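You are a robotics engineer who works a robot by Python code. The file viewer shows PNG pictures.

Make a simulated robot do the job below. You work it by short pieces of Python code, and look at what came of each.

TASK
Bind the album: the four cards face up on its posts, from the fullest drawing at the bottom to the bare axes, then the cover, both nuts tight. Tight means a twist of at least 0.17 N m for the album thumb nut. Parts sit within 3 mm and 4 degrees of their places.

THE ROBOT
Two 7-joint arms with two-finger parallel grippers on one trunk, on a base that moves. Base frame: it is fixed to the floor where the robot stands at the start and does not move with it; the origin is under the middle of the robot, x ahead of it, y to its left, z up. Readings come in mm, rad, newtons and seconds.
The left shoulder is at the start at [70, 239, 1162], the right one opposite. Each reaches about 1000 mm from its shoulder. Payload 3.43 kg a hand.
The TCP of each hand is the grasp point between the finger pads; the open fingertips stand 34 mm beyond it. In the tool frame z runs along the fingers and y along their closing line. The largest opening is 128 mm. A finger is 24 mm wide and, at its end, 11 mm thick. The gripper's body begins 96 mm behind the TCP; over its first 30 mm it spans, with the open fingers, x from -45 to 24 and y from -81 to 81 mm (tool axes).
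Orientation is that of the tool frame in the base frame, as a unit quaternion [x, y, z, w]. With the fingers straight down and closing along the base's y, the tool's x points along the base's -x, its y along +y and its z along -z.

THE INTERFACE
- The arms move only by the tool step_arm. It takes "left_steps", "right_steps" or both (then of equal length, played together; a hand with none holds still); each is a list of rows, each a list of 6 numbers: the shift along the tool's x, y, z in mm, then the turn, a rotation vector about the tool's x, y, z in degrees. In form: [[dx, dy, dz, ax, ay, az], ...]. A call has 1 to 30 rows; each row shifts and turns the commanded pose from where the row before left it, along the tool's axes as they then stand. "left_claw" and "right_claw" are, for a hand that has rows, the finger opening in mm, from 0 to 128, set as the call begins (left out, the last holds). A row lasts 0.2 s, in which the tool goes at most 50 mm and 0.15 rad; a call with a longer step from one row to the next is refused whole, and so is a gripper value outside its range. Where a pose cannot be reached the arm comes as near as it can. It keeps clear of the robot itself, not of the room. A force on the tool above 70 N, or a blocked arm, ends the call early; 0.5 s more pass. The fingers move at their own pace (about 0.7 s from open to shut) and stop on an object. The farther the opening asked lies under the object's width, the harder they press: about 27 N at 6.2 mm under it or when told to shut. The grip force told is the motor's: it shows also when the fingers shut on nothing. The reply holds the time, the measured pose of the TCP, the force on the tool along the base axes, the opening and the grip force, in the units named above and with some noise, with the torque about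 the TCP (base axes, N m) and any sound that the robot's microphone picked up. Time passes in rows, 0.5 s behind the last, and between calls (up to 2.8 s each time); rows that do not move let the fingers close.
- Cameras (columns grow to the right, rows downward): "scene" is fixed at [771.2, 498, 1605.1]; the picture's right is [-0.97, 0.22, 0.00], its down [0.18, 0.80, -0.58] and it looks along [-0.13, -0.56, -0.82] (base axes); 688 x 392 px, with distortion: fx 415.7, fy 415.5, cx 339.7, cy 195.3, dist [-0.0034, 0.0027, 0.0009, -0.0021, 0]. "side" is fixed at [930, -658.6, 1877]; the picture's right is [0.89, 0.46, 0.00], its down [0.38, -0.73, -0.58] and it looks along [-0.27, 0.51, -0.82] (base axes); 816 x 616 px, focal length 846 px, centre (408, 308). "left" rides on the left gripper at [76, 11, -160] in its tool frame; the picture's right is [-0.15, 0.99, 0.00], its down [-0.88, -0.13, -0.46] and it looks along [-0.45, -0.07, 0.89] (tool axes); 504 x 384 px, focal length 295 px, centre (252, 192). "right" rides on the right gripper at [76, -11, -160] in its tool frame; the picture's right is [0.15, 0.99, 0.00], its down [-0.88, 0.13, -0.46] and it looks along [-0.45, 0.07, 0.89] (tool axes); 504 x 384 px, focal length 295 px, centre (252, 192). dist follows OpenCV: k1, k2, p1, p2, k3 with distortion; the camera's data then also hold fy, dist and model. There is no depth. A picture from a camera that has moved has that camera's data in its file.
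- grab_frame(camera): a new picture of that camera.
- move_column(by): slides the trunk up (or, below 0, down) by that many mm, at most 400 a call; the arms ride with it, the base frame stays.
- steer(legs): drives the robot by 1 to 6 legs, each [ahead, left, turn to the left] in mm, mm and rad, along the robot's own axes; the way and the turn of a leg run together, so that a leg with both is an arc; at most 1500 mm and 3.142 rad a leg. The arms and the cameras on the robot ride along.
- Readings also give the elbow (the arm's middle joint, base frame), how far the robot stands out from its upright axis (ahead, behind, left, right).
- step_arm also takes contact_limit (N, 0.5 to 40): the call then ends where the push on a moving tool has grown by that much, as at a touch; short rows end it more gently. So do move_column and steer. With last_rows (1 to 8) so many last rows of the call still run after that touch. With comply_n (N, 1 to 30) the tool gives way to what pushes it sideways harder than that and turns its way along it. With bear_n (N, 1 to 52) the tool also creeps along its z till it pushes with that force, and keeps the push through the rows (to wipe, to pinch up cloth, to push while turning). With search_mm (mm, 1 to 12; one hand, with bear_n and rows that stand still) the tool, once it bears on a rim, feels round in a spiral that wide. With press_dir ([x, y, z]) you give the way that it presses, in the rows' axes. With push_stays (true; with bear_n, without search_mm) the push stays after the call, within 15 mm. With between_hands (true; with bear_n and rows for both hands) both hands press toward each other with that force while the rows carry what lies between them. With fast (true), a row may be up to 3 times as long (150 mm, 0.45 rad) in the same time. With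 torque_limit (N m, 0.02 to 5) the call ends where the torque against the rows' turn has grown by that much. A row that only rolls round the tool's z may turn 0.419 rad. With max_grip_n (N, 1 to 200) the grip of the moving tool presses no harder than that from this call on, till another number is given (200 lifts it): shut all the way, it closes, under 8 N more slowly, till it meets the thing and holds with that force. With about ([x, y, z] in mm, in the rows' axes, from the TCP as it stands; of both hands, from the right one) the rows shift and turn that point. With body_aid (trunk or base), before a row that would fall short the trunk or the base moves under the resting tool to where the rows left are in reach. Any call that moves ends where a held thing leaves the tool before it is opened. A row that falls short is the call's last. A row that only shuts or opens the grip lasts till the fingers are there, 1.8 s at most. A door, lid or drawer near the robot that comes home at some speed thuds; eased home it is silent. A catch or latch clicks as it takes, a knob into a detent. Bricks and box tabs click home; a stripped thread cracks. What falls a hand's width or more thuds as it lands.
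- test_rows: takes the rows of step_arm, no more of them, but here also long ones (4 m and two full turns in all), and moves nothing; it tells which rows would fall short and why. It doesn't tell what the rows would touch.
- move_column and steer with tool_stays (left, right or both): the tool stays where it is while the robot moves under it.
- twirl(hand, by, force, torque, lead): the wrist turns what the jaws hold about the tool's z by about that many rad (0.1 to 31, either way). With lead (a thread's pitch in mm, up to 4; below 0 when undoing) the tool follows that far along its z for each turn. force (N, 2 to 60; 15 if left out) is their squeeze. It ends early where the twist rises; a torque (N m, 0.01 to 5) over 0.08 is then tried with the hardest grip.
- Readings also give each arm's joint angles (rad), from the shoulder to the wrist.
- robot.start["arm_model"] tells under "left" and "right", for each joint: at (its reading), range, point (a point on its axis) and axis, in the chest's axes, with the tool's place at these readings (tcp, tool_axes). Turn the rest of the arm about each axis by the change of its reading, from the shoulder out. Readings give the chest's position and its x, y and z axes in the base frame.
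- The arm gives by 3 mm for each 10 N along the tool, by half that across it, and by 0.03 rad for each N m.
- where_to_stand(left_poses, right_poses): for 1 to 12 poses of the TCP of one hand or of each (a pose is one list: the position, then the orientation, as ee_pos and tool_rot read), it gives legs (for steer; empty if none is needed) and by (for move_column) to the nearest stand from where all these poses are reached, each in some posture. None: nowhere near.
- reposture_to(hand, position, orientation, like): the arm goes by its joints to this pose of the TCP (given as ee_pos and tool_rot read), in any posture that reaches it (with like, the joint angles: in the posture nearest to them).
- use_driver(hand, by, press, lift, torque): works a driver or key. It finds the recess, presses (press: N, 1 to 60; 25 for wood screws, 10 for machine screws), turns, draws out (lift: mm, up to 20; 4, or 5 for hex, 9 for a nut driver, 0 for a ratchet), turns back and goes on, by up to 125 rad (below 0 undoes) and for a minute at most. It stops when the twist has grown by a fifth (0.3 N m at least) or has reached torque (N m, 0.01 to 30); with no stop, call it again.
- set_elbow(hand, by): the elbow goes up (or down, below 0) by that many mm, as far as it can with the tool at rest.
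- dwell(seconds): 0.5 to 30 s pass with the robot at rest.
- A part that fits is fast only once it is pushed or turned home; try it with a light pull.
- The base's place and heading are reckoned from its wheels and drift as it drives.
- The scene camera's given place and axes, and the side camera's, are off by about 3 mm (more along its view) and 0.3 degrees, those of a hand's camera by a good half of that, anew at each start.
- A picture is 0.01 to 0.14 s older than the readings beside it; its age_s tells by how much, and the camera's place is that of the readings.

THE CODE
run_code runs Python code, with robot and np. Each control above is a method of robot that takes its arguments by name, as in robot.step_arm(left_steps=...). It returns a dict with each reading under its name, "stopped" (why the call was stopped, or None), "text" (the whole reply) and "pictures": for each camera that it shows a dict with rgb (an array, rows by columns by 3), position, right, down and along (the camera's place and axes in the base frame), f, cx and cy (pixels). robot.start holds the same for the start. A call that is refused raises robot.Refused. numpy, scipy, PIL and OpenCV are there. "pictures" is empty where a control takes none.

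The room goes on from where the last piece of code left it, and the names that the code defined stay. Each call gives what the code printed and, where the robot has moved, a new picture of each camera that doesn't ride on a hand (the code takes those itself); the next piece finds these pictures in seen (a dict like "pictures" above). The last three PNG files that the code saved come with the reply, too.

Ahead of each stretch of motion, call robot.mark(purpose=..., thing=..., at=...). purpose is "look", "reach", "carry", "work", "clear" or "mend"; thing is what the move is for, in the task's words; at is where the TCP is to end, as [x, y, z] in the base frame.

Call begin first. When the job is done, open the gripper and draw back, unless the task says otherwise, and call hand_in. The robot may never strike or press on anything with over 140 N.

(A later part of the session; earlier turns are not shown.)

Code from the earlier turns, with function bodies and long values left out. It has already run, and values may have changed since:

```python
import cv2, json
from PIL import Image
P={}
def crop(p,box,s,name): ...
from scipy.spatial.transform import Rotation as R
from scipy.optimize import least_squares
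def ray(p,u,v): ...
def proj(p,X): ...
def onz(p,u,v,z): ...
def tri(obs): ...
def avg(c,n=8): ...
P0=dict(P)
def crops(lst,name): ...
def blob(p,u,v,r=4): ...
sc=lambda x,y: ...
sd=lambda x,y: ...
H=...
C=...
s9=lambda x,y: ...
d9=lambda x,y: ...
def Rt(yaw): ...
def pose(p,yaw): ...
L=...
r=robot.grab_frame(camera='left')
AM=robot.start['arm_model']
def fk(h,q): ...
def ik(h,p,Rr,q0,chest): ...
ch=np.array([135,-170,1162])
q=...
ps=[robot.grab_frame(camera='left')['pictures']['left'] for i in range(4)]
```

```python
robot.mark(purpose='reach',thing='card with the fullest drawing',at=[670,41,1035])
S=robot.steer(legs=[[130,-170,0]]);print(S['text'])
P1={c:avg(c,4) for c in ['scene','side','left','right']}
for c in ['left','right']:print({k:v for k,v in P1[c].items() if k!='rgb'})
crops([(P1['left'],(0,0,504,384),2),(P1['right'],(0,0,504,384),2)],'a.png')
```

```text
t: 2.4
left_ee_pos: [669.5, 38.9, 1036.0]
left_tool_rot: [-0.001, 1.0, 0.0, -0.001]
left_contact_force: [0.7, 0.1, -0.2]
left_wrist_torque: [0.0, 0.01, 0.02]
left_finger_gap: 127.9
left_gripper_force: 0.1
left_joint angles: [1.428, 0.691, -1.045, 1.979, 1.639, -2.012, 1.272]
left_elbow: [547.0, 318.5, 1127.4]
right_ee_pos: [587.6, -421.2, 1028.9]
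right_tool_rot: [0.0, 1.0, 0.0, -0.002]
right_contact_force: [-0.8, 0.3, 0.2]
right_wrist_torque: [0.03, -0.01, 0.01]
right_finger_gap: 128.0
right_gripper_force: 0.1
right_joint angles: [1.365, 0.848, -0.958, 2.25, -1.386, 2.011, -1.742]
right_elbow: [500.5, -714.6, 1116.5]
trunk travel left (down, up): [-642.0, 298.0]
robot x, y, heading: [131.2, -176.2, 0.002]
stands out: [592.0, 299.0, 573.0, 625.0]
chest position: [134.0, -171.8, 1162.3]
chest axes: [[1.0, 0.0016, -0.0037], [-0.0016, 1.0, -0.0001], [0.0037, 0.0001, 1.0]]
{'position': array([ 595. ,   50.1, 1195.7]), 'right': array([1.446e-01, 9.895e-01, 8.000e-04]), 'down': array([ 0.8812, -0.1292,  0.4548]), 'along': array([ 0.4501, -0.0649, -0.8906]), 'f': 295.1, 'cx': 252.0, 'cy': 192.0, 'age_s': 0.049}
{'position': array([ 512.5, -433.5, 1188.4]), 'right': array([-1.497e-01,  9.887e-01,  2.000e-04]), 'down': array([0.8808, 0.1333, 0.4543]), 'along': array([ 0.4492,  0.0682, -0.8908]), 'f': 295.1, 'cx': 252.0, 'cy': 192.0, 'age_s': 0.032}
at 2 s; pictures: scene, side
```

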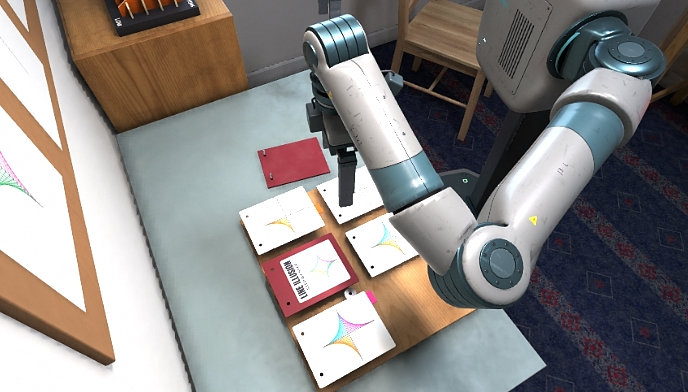

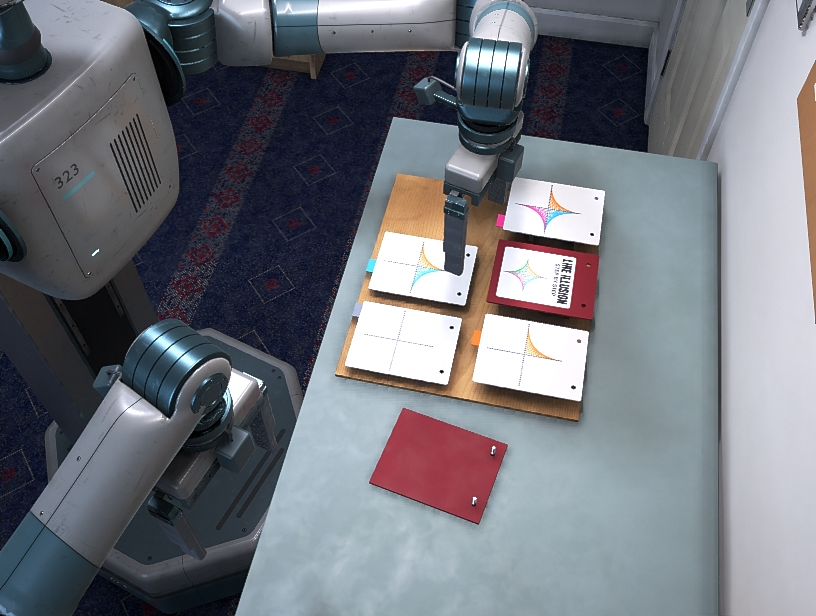

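```python
crop(P1['left'],(0,0,504,300),3,'a.png')
crop(P1['right'],(0,0,504,300),2,'b.png')
```

```text
at 2 s; pictures: a.png, b.png
```

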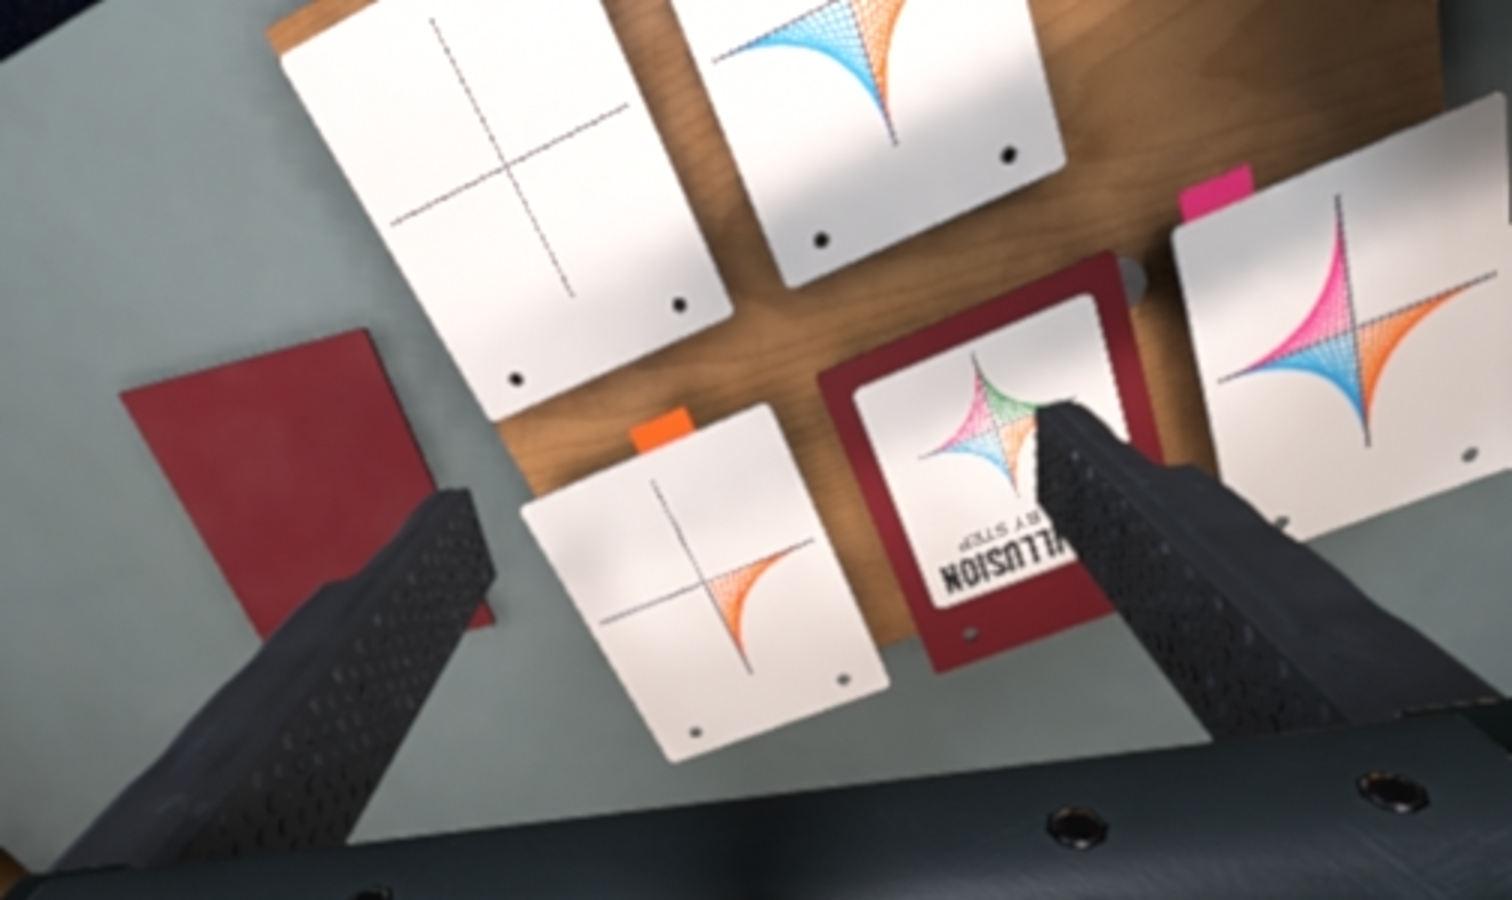

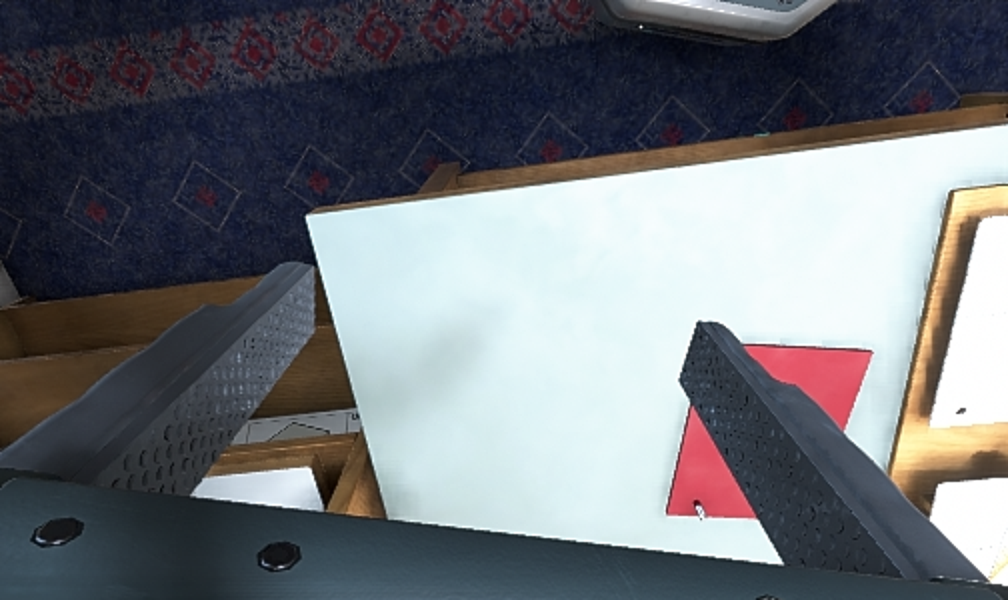

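```python
from scipy.ndimage import map_coordinates
HX={}
for k,hs in H.items():
    HX[k]=[tri([(P['scene'],blob(P['scene'],*sc(*a),3)),(P['side'],blob(P['side'],*sd(*b)))])[0] for a,b in hs]
for nm,p in [('P0',P0['left']),('P1',P1['left'])]:
  for k in HX:
    for X in HX[k]:
        uv=proj(p,X)
        try:
            b=blob(p,*uv,5);print(nm,k,np.round(b,1),onz(p,*b,X[2]).round(1),(onz(p,*b,X[2])-X).round(1))
        except Exception as e: pass
def edgepts(p,a,b,n=25,w=4,t0=.1,t1=.9,gam=1.0):
    a=np.array(a,float);b=np.array(b,float)
    g=(p['rgb'].astype(float)/255)**gam
    d=(b-a)/np.linalg.norm(b-a);nn=np.array([-d[1],d[0]]);out=[]
    for t in np.linspace(t0,t1,n):
        c=a+(b-a)*t
        if not(w+3<c[0]<g.shape[1]-w-4 and w+3<c[1]<g.shape[0]-w-4):continue
        def prof(c,s):
            return np.mean([np.stack([map_coordinates(g[...,k],[c[1]+s*nn[1]+j*d[1],c[0]+s*nn[0]+j*d[0]],order=1) for k in range(3)],1) for j in(-1,0,1)],0)
        s=np.arange(-w,w+.01,.25);pr=prof(c,s)
        gr=np.linalg.norm(pr[4:]-pr[:-4],axis=1);c=c+nn*s[2+gr.argmax()]
        s=np.arange(-2.5,2.51,.125);pr=prof(c,s);v=pr[-1]-pr[0]
        if np.linalg.norm(v)<.06:continue
        f=(pr-pr[0])@v/(v@v)
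        out.append(c+nn*(2.5-np.trapezoid(f,s) if hasattr(np,'trapezoid') else 2.5-np.trapz(f,s)))
    return np.array(out)
def rectc(c,yaw,Lx,W,z):
    u=np.array([np.cos(np.radians(yaw)),np.sin(np.radians(yaw)),0]);v=np.array([-u[1],u[0],0]);c=np.array([c[0],c[1],z])
    return [c+sx*u*Lx/2+sy*v*W/2 for sx,sy in[(1,-1),(1,1),(-1,1),(-1,-1)]]
def fitrect(p,c,yaw,Lx,W,z,w=5,gam=1.0,draw=None,fix=None):
    x=np.array([c[0],c[1],yaw,Lx,W],float)
    for it in range(3):
        cs=rectc(x[:2],x[2],x[3],x[4],z);E=[];pix=[]
        for i in range(4):
            e=edgepts(p,proj(p,cs[i]),proj(p,cs[(i+1)%4]),w=w if it==0 else 2,gam=gam);pix+=list(e)
            E.append(np.array([onz(p,*q,z)[:2] for q in e]).reshape(-1,2))
        def f(x):
            u=np.array([np.cos(np.radians(x[2])),np.sin(np.radians(x[2]))]);v=np.array([-u[1],u[0]])
            k=30 if fix else .02
            return np.r_[(E[0]-x[:2])@u-x[3]/2,(E[1]-x[:2])@v-x[4]/2,(E[2]-x[:2])@u+x[3]/2,(E[3]-x[:2])@v+x[4]/2,k*(x[3]-Lx),k*(x[4]-W)]
        s=least_squares(f,x,loss='soft_l1' if it==0 else 'cauchy',f_scale=.3);x=s.x
    if draw:
        im=cv2.resize(p['rgb'],None,fx=3,fy=3,interpolation=cv2.INTER_CUBIC)
        for q in pix: cv2.circle(im,tuple(np.round((q+.5)*3-.5).astype(int).tolist()),1,(0,255,0),-1)
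        Image.fromarray(im[:900]).save(draw)
    return x.round(2),round(float(np.median(abs(s.fun))),2),[len(e) for e in E]
CC={'pink':(714,277,837),'cover':(751,138,838.2),'orange':(789,0,837),'blue':(569,90,812.3),'axes':(606,-49,812.3)}
for k,c in CC.items():
    LW=(158,124) if k=='cover' else (153,119)
    for nm,p in [('L0',P0['left']),('L1',P1['left']),('side',P0['side']),('scene',P0['scene'])]:
        print(k,nm,fitrect(p,c,15,*LW,c[2]))
for nm,p in [('L1',P1['left']),('side',P0['side']),('scene',P0['scene'])]: print('base',nm,fitrect(p,(736,-194),5.5,158,124,792))
```

```text
P0 pink [299.8 258.1] [771.2 249.7 836.9] [-15.4  -5.9   0. ]
P0 pink [355.2 253.9] [775.2 333.8 837.3] [8.9 1.6 0. ]
P0 cover [221.2 293. ] [823.9 116.2 838.3] [ 0.1 -0.5  0. ]
P0 cover [264.8 279.4] [805.1 190.9 838.1] [ 1.9 -2.7  0. ]
P0 orange [146.8 315.5] [858.9 -22.3 836.8] [-2.4 -0.2  0. ]
P0 orange [187.3 308.9] [853.5  51.2 836.6] [12.9 -3.5  0. ]
P0 blue [163.8 191.3] [639.9  64.9 812.3] [-2.  -3.3 -0. ]
P0 blue [217.  168.9] [616.8 148.7 812.3] [-4.7  3.9  0. ]
P0 axes [ 80.5 219.5] [668.2 -74.9 812.3] [-10.7  -4.1   0. ]
P0 axes [124.4 205.8] [654.8   0.  812.3] [-4.  -5.8  0. ]
P1 pink [424.8 175.9] [785.9 254.6 836.9] [-0.7 -0.9  0. ]
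P1 pink [489.5 151.2] [762.2 332.  837.3] [-4.1 -0.2  0. ]
P1 cover [323.  210.8] [819.5 118.6 838.3] [-4.3  1.9  0. ]
P1 cover [374.3 193.7] [802.4 188.9 838.1] [-0.8 -4.6  0. ]
P1 orange [233.2 246.7] [864.  -17.6 836.8] [2.8 4.6 0. ]
P1 orange [280.9 226.4] [838.1  57.4 836.6] [-2.6  2.8  0. ]
P1 blue [273.3  79.7] [640.1  70.2 812.3] [-1.9  2.   0. ]
P1 blue [335.8  51.3] [619.6 146.3 812.3] [-1.9  1.6  0. ]
P1 axes [171.6 126. ] [677.5 -67.9 812.3] [-1.4  2.9  0. ]
P1 axes [226.1 101.2] [656.8   8.4 812.3] [-1.9  2.6  0. ]
pink L0 (array([705.71, 279.89,  15.03, 149.15, 119.02]), 0.08, [19, 25, 25, 25])
pink L1 (array([711.07, 277.64,  15.15, 153.13, 119.  ]), 0.06, [23, 0, 25, 22])
pink side (array([714.62, 276.78,  15.14, 154.09, 120.73]), 0.11, [25, 25, 25, 25])
pink scene (array([713.97, 277.27,  15.  , 153.56, 119.03]), 0.1, [25, 25, 25, 23])
cover L0 (array([760.63, 140.54,  15.14, 162.74, 112.93]), 0.05, [11, 20, 25, 14])
cover L1 (array([747.71, 139.95,  15.09, 158.72, 123.23]), 0.08, [19, 17, 25, 25])
cover side (array([752.21, 138.09,  15.15, 159.86, 126.11]), 0.14, [25, 25, 25, 25])
cover scene (array([749.27, 144.68,  15.05, 159.18, 112.39]), 0.17, [25, 25, 25, 23])
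orange L0 (array([783.12,   5.58,  15.12, 155.54, 119.51]), 0.13, [15, 15, 8, 5])
orange L1 (array([785.76,   2.52,  15.11, 153.76, 119.21]), 0.05, [25, 25, 25, 25])
orange side (array([789.37,  -0.9 ,  15.2 , 154.2 , 120.65]), 0.13, [25, 25, 25, 25])
orange scene (array([ 7.8748e+02, -2.3000e-01,  1.4990e+01,  1.5399e+02,  1.2042e+02]), 0.12, [25, 25, 25, 25])
blue L0 (array([565.38,  93.81,  15.04, 153.86, 119.88]), 0.06, [25, 25, 25, 18])
blue L1 (array([568.32,  91.61,  15.09, 153.  , 119.03]), 0.03, [25, 7, 0, 17])
blue side (array([569.71,  89.26,  15.22, 154.4 , 120.56]), 0.11, [25, 25, 25, 25])
blue scene (array([568.95,  89.23,  15.02, 153.73, 119.74]), 0.19, [25, 25, 25, 25])
axes L0 (array([600.35, -45.21,  15.  , 149.25, 120.79]), 0.04, [4, 21, 25, 25])
axes L1 (array([605.35, -46.51,  15.09, 153.7 , 119.51]), 0.04, [25, 19, 5, 25])
axes side (array([607.19, -49.64,  15.06, 154.35, 120.52]), 0.13, [25, 25, 25, 25])
axes scene (array([605.59, -49.63,  14.82, 153.86, 120.06]), 0.2, [25, 25, 25, 25])
base L1 (array([ 736.38, -188.03,    5.52,  163.51,  125.94]), 0.06, [6, 16, 25, 25])
base side (array([ 737.81, -195.  ,    5.61,  160.12,  126.87]), 0.11, [25, 25, 25, 25])
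base scene (array([ 735.11, -190.98,    5.33,  159.97,  130.14]), 0.15, [25, 25, 25, 25])
at 2 s; pictures: none, as the robot has not moved
```

```python
from scipy.interpolate import PchipInterpolator
from scipy.spatial.transform import Slerp
def camR(p):
    U,_,V=np.linalg.svd(np.stack([p['right'],p['down'],p['along']],1));return U@V
LOG={'left':[],'right':[]}
def logpair(h,S,p):
    Rr=R.from_quat(S[h+'_tool_rot']).as_matrix()
    LOG[h].append((Rr.T@(p['position']-np.array(S[h+'_ee_pos'])),Rr.T@camR(p)))
for h in LOG: logpair(h,robot.start,P0[h]);logpair(h,S,P1[h])
def mount(h):
    nom=np.array([76,11 if h=='left' else -11,-160.])
    t=np.mean([a for a,b in LOG[h]],0);t=np.clip(t,nom-.5,nom+.5)
    return t,R.from_matrix([b for a,b in LOG[h]]).mean().as_matrix()
def toolpose(h,p=None):
    if p is None:p=robot.grab_frame(camera=h)['pictures'][h]
    t,M=mount(h);Rr=camR(p)@M.T
    return p['position']-Rr@t,R.from_matrix(Rr)
def intool(h,p):
    t,M=mount(h);q=dict(p);q['position']=t;q['right'],q['down'],q['along']=M.T;return q
def path(pts,rad=40):
    pts=[np.array(p,float) for p in pts];out=[pts[0]]
    for i in range(1,len(pts)-1):
        a,b,c=pts[i-1],pts[i],pts[i+1];la,lc=np.linalg.norm(a-b),np.linalg.norm(c-b)
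        A=b+(a-b)*min(rad/la,.7 if i==1 else .5);Cc=b+(c-b)*min(rad/lc,.7 if i==len(pts)-2 else .5)
        out+=[(1-t)**2*A+2*t*(1-t)*b+t*t*Cc for t in np.linspace(0,1,12)]
    out.append(pts[-1]);return np.array(out)
def plan(p0,R0,pts,R1,v=36,rad=40,n=None,rfrac=(0,1)):
    Q=path([p0]+list(pts),rad);s=np.r_[0,np.cumsum(np.linalg.norm(np.diff(Q,axis=0),axis=1))]
    ang=(R0.inv()*R1).magnitude()
    if n is None:n=int(max(2,np.ceil(max(s[-1]/v,ang/.125/(rfrac[1]-rfrac[0]))/.75)))
    tt=np.linspace(0,1,401);vel=np.minimum(1,np.minimum(tt,1-tt)/.25);cum=np.cumsum(vel);cum/=cum[-1]
    f=np.interp(np.arange(1,n+1)/n,tt,cum);sl=Slerp([0,1],R.concatenate([R0,R1]))
    rows=[];p,Rr=np.array(p0),R0
    for k in f:
        q=np.array([np.interp(k*s[-1],s,Q[:,j]) for j in range(3)]);Rn=sl(float(np.clip((k-rfrac[0])/(rfrac[1]-rfrac[0]),0,1)))
        rows.append([float(x) for x in np.r_[Rr.inv().apply(q-p),np.degrees((Rr.inv()*Rn).as_rotvec())]]);p,Rr=q,Rn
    return rows
def yawtilt(Rr): return (Rr*R.from_quat([0,1,0,0]).inv()).as_euler('ZYX',degrees=True).round(2)
def show(h):
    p=robot.grab_frame(camera=h)['pictures'][h];logpair(h,S,p);x,Rr=toolpose(h,p)
    print('t',S['t'],h,'pos',x.round(2),'ypr',yawtilt(Rr),'read',S[h+'_ee_pos'],'F',S[h+'_contact_force'],'T',S[h+'_wrist_torque'],'gap',S[h+'_finger_gap'],'grip',S[h+'_gripper_force'],'stopped',S['stopped'])
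    ex=[l for l in S['text'].split('\n') if l.split(':')[0] not in robot.start]
    if ex:print('  ',ex)
def go(h,pts,R1,v=36,rad=40,claw=None,n=None,rfrac=(0,1),extra=0,**kw):
    global S
    p0,R0=toolpose(h);rows=plan(p0,R0,pts,R1,v,rad,n,rfrac)+[[0]*6]*extra
    a={h+'_steps':rows};a.update(kw)
    if claw is not None:a[h+'_claw']=claw
    S=robot.step_arm(**a);show(h);return S
print(mount('left'))
robot.mark(purpose='reach',thing='card with the fullest drawing',at=[711,278,867])
go('left',[(711,278,950),(711,278,890)],Rt(15.1),rad=80)
A1=avg('left',4);crop(A1,(0,0,504,300),3,'a.png')
print(fitrect(A1,(711,278),15.1,154,120,837,w=8,draw='b.png'))
```

```text
(array([  75.5       ,   10.72464835, -159.85139142]), array([[-1.47002272e-01, -8.80094038e-01, -4.51469618e-01],
       [ 9.89136154e-01, -1.30807473e-01, -6.70751338e-02],
       [-2.31745230e-05, -4.56425118e-01,  8.89761828e-01]]))
t 6.0 left pos [709.9  278.24 890.87] ypr [15.01  0.22 -0.08] read [709.7, 278.8, 890.2] F [-0.2, 0.8, 0.3] T [-0.04, -0.01, 0.01] gap 127.9 grip 0.0 stopped None
   ["left joints allow a turn about the tool's z of: [3.84, -2.094]"]
(array([711.4 , 281.65,  15.05, 151.73, 117.69]), 0.04, [25, 25, 25, 21])
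at 6 s; pictures: scene, side, a.png, b.png
```

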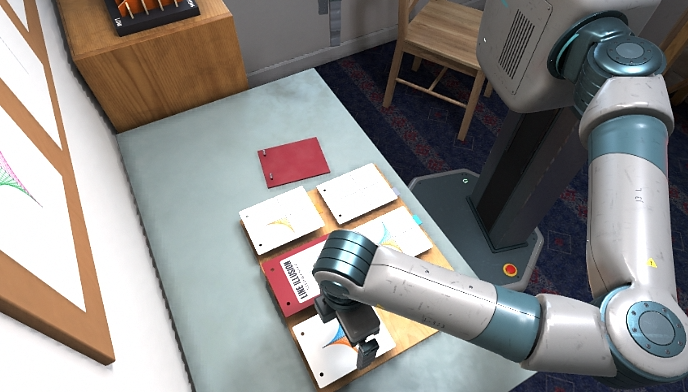

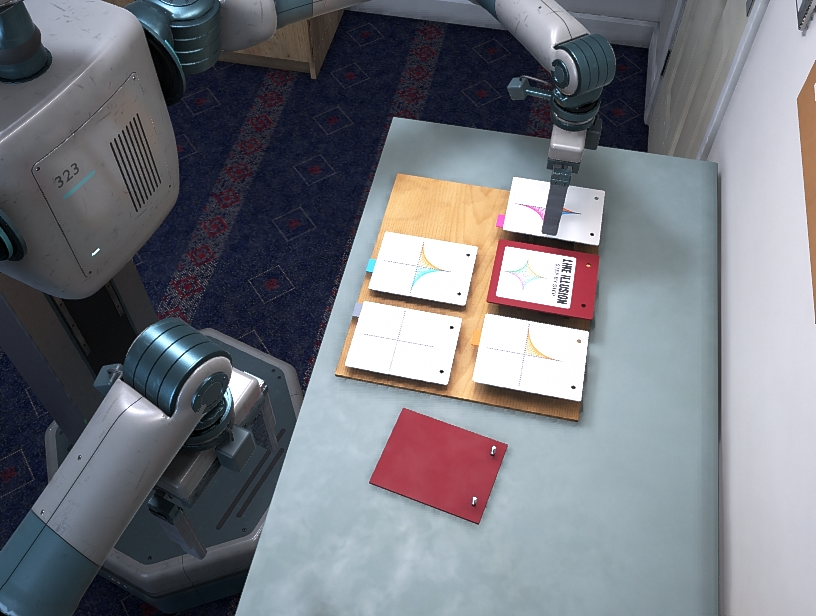

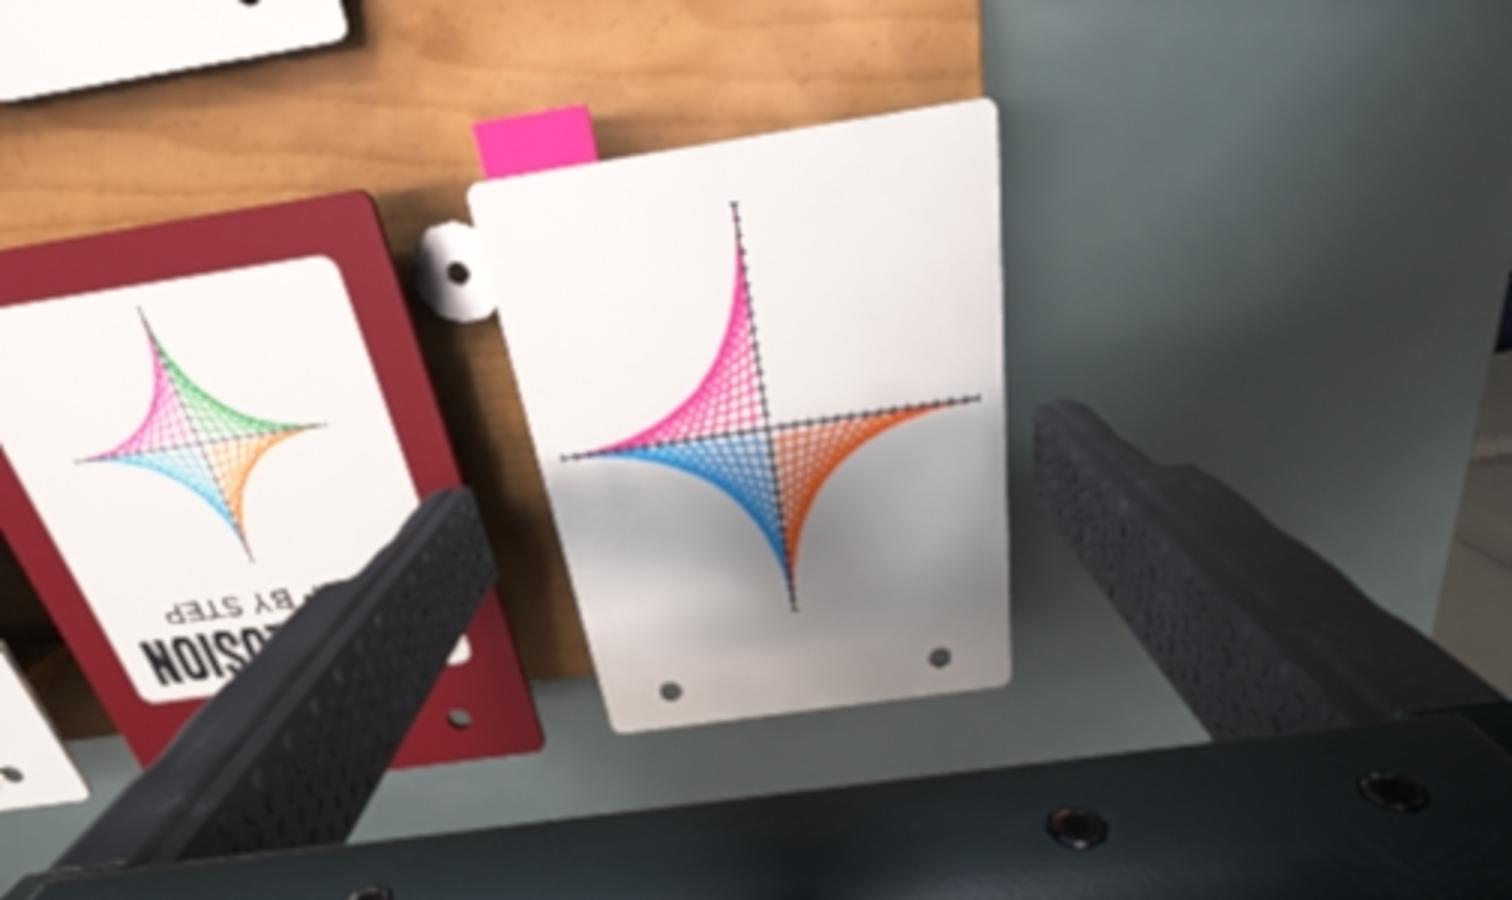

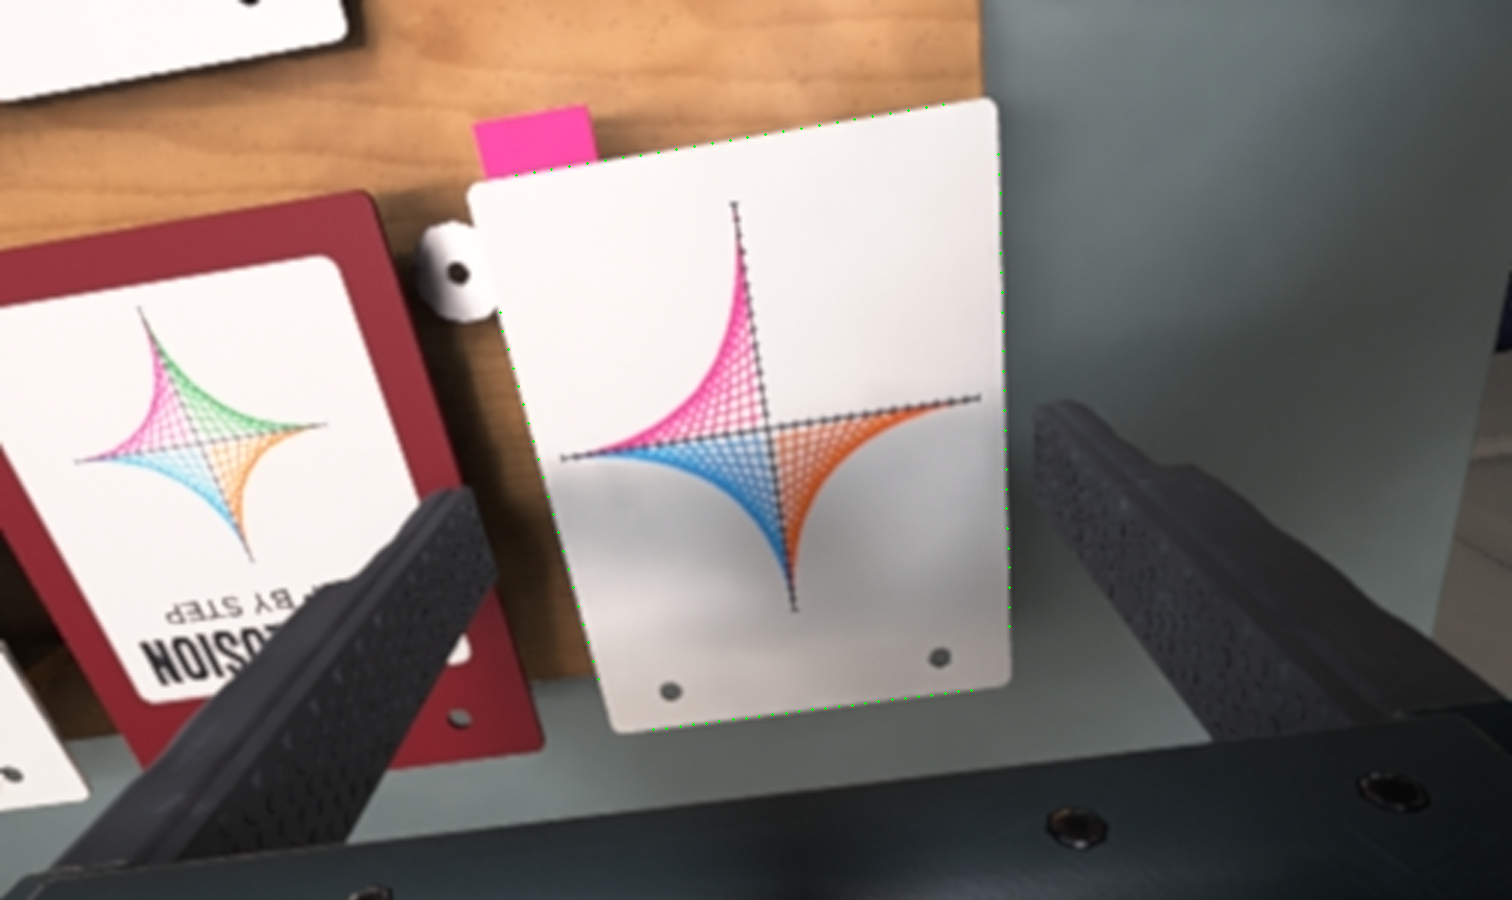

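```python
crops([(P1['left'],(125,150,185,215),12),(P1['left'],(330,122,390,187),12)],'a.png')
crops([(A1,(125,150,185,215),12),(A1,(330,122,390,187),12)],'b.png')
for p in (P0['left'],P1['left'],A1):
    T=intool('left',p)
    eL=edgepts(p,(156.5,165),(164.5,190),n=8,w=2,t0=.15,t1=.85);eR=edgepts(p,(345,138),(345,164),n=8,w=2,t0=.15,t1=.85)
    print(np.array([onz(T,*q,34)[:2] for q in eL]).T.round(2));print(np.array([onz(T,*q,34)[:2] for q in eR]).T.round(2))
t3=lambda x,y:(x/3-.5,y/3-.5)
for uv in [(468,489),(497,578),(1036,409),(1036,500)]: print(onz(T,*t3(*uv),34).round(1))
print(tri([(P1['left'],blob(P1['left'],*t3(1470,455),5)),(A1,blob(A1,*t3(940,657),6))]))
print(tri([(P1['left'],blob(P1['left'],*t3(1009,155),5)),(A1,t3(249,-6))]))
print(tri([(P1['left'],t3(1355,329)),(A1,t3(768,429))]))
for z in (837,834,833,832):
    print(z,fitrect(A1,(711,280),15.1,154,120,z,w=8),np.linalg.norm(onz(A1,*blob(A1,*t3(940,657),6),z)-onz(A1,*blob(A1,*t3(671,691),6),z)).round(2),fitrect(P1['left'],(711,280),15.1,154,120,z,w=8))
```

```text
[[  5.39   3.42   1.46  -0.52  -2.53  -4.54  -6.58  -8.63]
 [-67.73 -67.82 -67.79 -67.8  -67.86 -67.82 -67.84 -67.82]]
[[ 5.74  3.93  2.02  0.14 -1.76 -3.69 -5.61 -7.56]
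 [63.77 63.46 63.68 63.61 63.61 63.67 63.56 63.59]]
[[  5.42   3.47   1.51  -0.49  -2.48  -4.49  -6.53  -8.58]
 [-67.51 -67.56 -67.53 -67.58 -67.56 -67.53 -67.57 -67.55]]
[[ 5.7   3.85  1.97  0.1  -1.81 -3.74 -5.66 -7.62]
 [64.03 63.98 64.02 63.92 63.94 64.   63.91 63.97]]
[[  5.53   3.54   1.59  -0.38  -2.38  -4.38  -6.42  -8.47]
 [-66.91 -67.15 -67.05 -66.97 -67.02 -66.89 -66.93 -66.95]]
[[ 5.79  4.04  2.08  0.24]
 [63.43 62.69 63.27 62.99]]
[ 10.2 -67.9  34. ]
[-13.5 -67.7  34. ]
[10. 64. 34.]
[-12.2  63.9  34. ]
(array([765.84632878, 337.59482658, 830.5159194 ]), [0.5, 0.5])
(array([620.28381144, 147.82196948, 805.97539695]), [0.3, 0.3])
(array([702.91549383, 279.33883485, 830.77747681]), [0.2, 0.2])
837 (array([711.4 , 281.65,  15.05, 151.73, 117.69]), 0.04, [25, 25, 25, 21]) 78.02 (array([710.93, 278.12,  15.16, 153.13, 120.  ]), 0.08, [22, 0, 25, 22])
834 (array([712.47, 281.83,  15.05, 153.85, 119.34]), 0.04, [25, 25, 25, 21]) 79.11 (array([712.04, 279.54,  15.15, 154.41, 120.  ]), 0.07, [23, 0, 25, 22])
833 (array([712.83, 281.88,  15.05, 154.56, 119.89]), 0.04, [25, 25, 25, 21]) 79.48 (array([712.4 , 280.02,  15.15, 154.83, 120.  ]), 0.07, [23, 0, 25, 22])
832 (array([713.19, 281.94,  15.05, 155.27, 120.44]), 0.04, [25, 25, 25, 21]) 79.84 (array([712.77, 280.49,  15.15, 155.25, 120.  ]), 0.07, [23, 0, 25, 22])
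at 6 s; pictures: a.png, b.png
```

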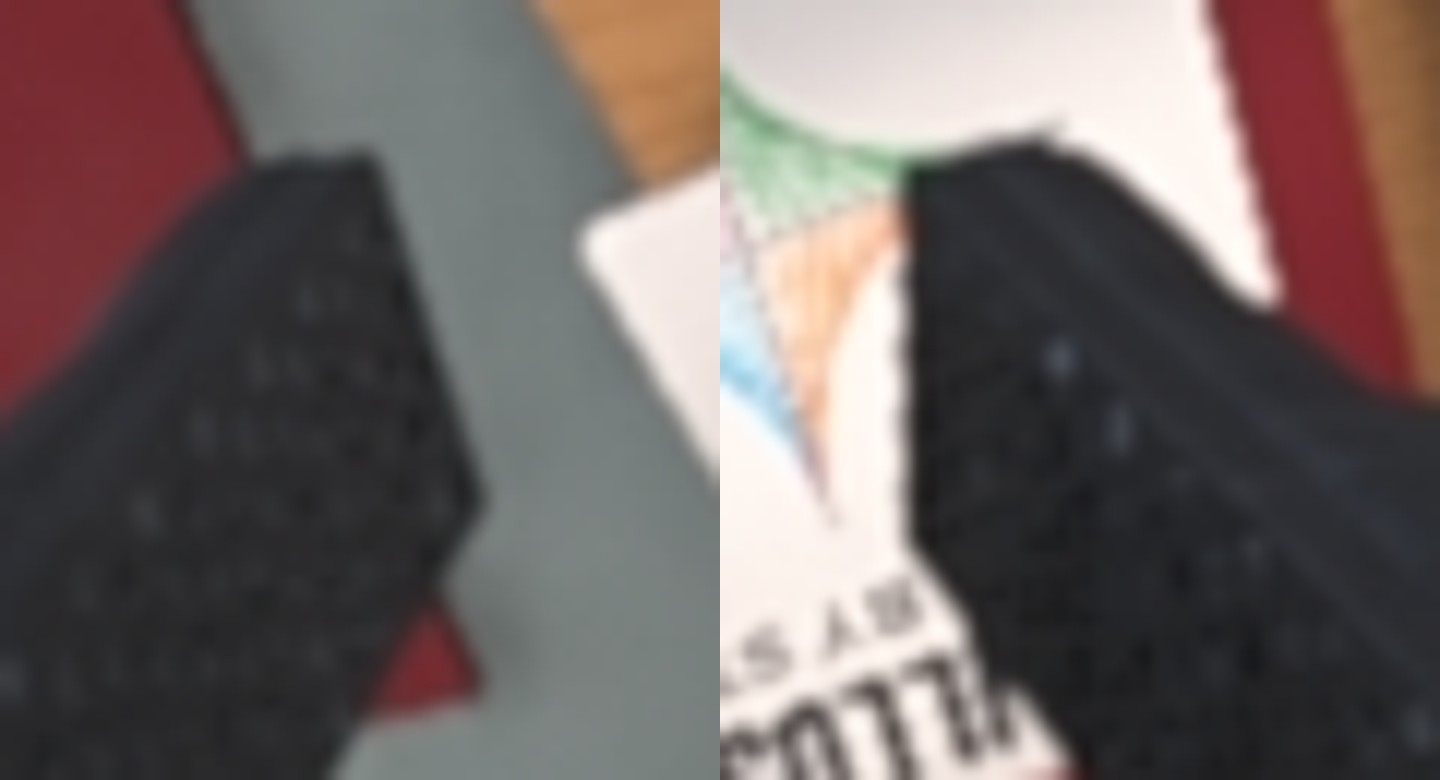

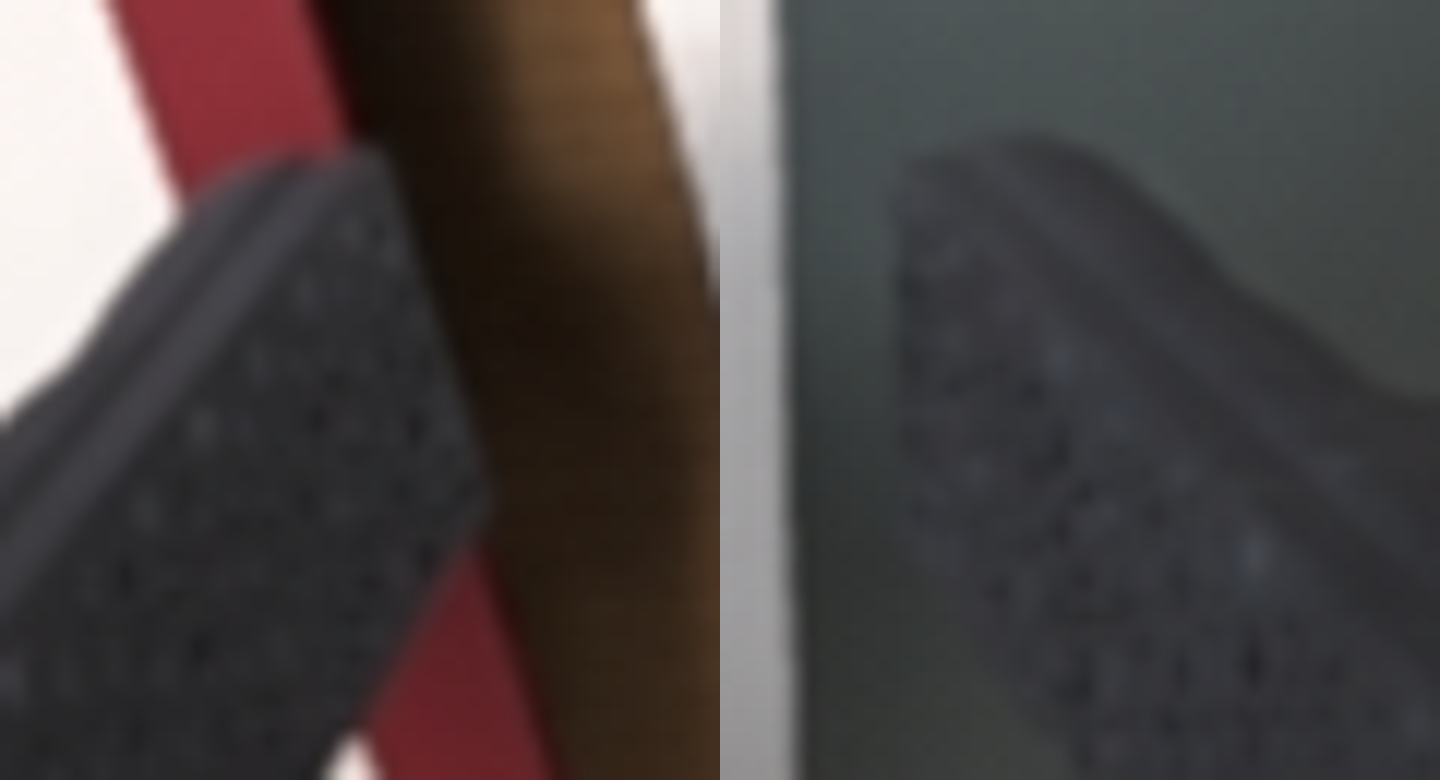

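```python
FM={'left':mount('left')}
_mount=mount
def mount(h): return FM[h] if h in FM else _mount(h)
FC=np.array([-0.5,-1.7,0])
x,_,_=fitrect(A1,(713,282),15.1,155,120,831.3,w=6,gam=2.2);print(x)
Rg=Rt(x[2]);tg=np.array([x[0],x[1],831.3+26.5])-Rg.apply(FC);print(tg)
robot.mark(purpose='reach',thing='card with the fullest drawing',at=tg.tolist())
go('left',[tg+[0,0,14],tg],Rg,v=10,rad=10,contact_limit=4)
A2=avg('left',4);crop(A2,(0,0,504,300),3,'a.png')
print(fitrect(A2,x[:2],15.1,155,120,831.3,w=6,gam=2.2))
def cardintool(p,z=27,Lx=155,W=120):
    T=intool('left',p);c=(0,-1.7);yaw=0
    for i in range(3):
        x,e,n=fitrect(T,c,yaw,Lx,W,z,w=7 if i==0 else 3,gam=2.2)
        k=(W+Lx)/(x[4]+x[3]);t=T['position'];z=t[2]+(z-t[2])*k;c=t[:2]+(x[:2]-t[:2])*k;yaw=x[2]
    return x,round(z,2),e,n
print(cardintool(A2))
```

```text
[713.42 282.01  15.04 155.55 120.49]
[712.4959889  283.52201967 857.8       ]
t 8.0 left pos [714.78 282.84 856.24] ypr [15.07 -0.31  0.12] read [714.0, 283.4, 856.7] F [-0.5, -0.6, 0.1] T [-0.01, 0.0, -0.03] gap 127.9 grip 0.1 stopped None
   ["left joints allow a turn about the tool's z of: [3.84, -2.094]"]
(array([714.16, 281.63,  15.12, 154.47, 119.72]), 0.03, [25, 25, 25, 22])
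(array([ 9.2000e-01, -1.1300e+00, -7.0000e-02,  1.5476e+02,  1.2024e+02]), np.float64(25.69), 0.05, [25, 25, 25, 22])
at 8 s; pictures: scene, side, a.png
```

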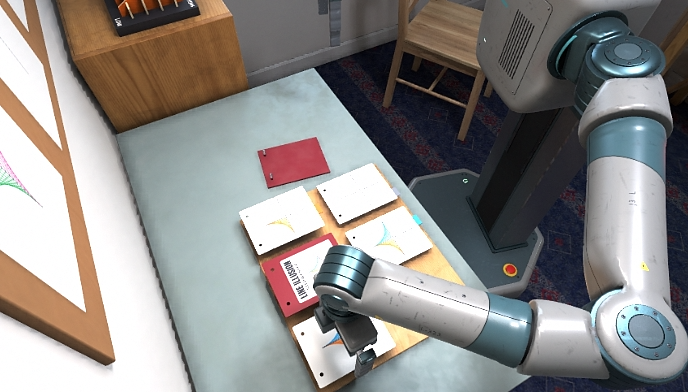

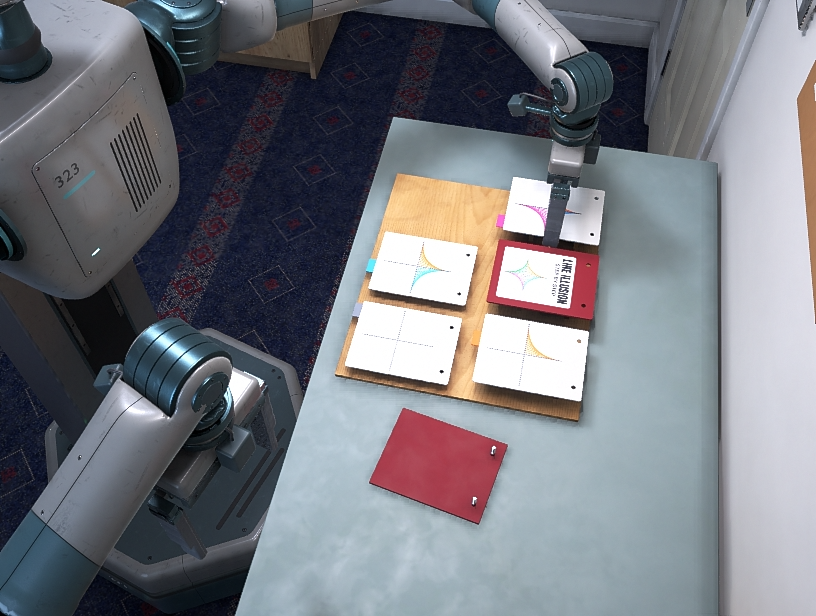

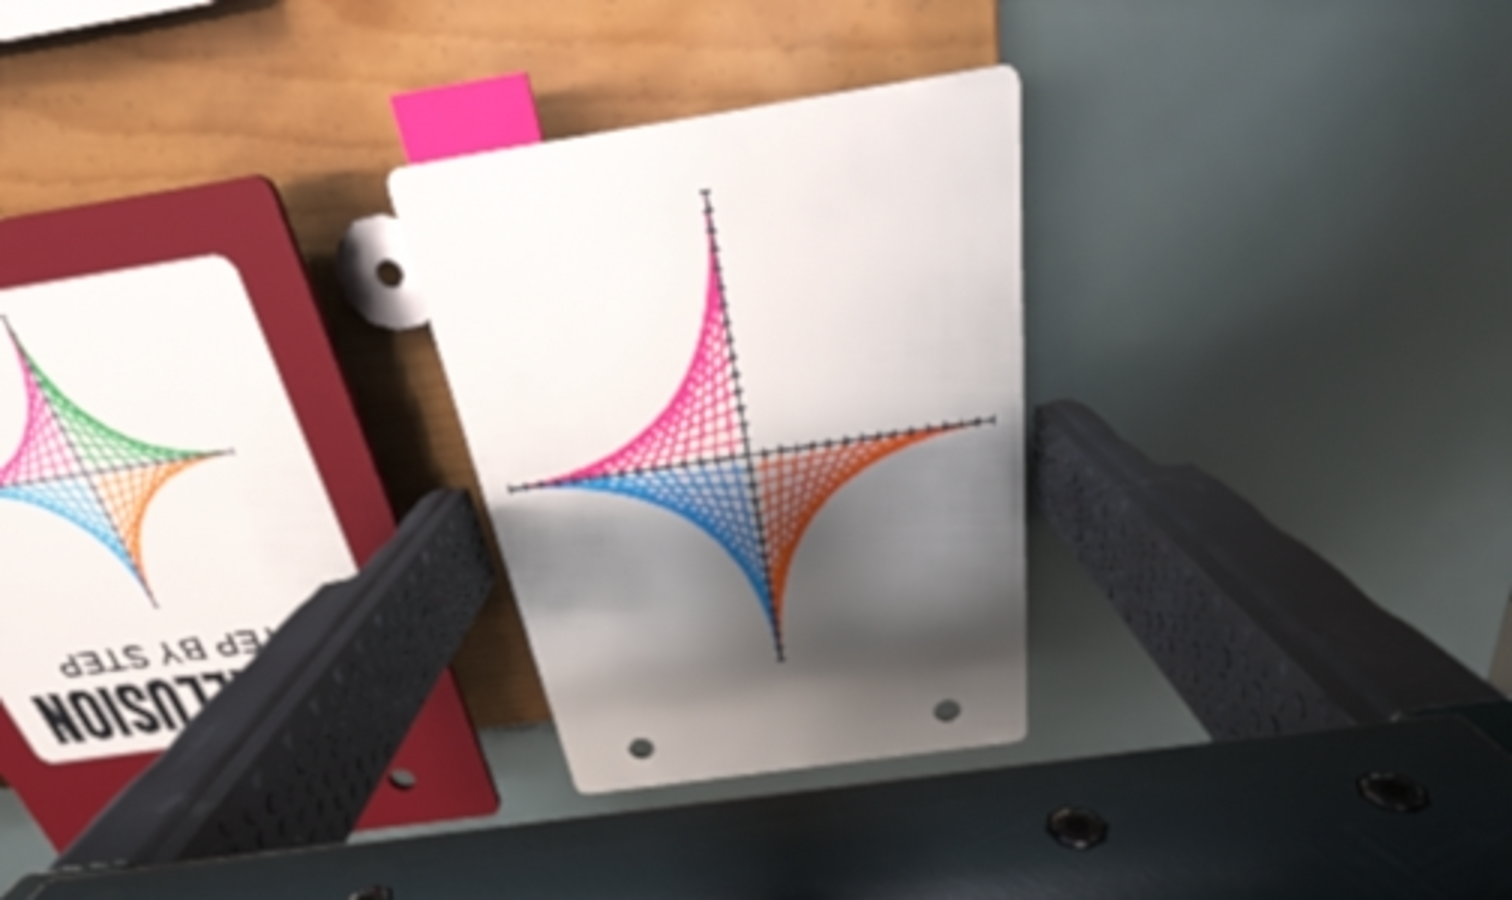

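```python
S=robot.step_arm(left_steps=[[0]*6],left_claw=110,max_grip_n=12);show('left')
A3=avg('left',4);crop(A3,(0,0,504,300),3,'a.png');print(cardintool(A3,26))
```

```text
t 9.0 left pos [712.79 283.19 857.83] ypr [14.98 -0.07  0.06] read [713.6, 283.6, 857.1] F [0.4, -0.3, 0.5] T [-0.02, -0.01, -0.03] gap 119.3 grip 10.2 stopped None
   ['left_mean force: [-0.06, 0.03, -0.33]', 'right_mean force: [-0.07, 0.08, 0.05]', "left joints allow a turn about the tool's z of: [3.84, -2.094]"]
(array([  0.44,  -1.74,   0.  , 154.85, 120.16]), np.float64(25.19), 0.05, [25, 25, 25, 25])
at 9 s; pictures: scene, side, a.png
```

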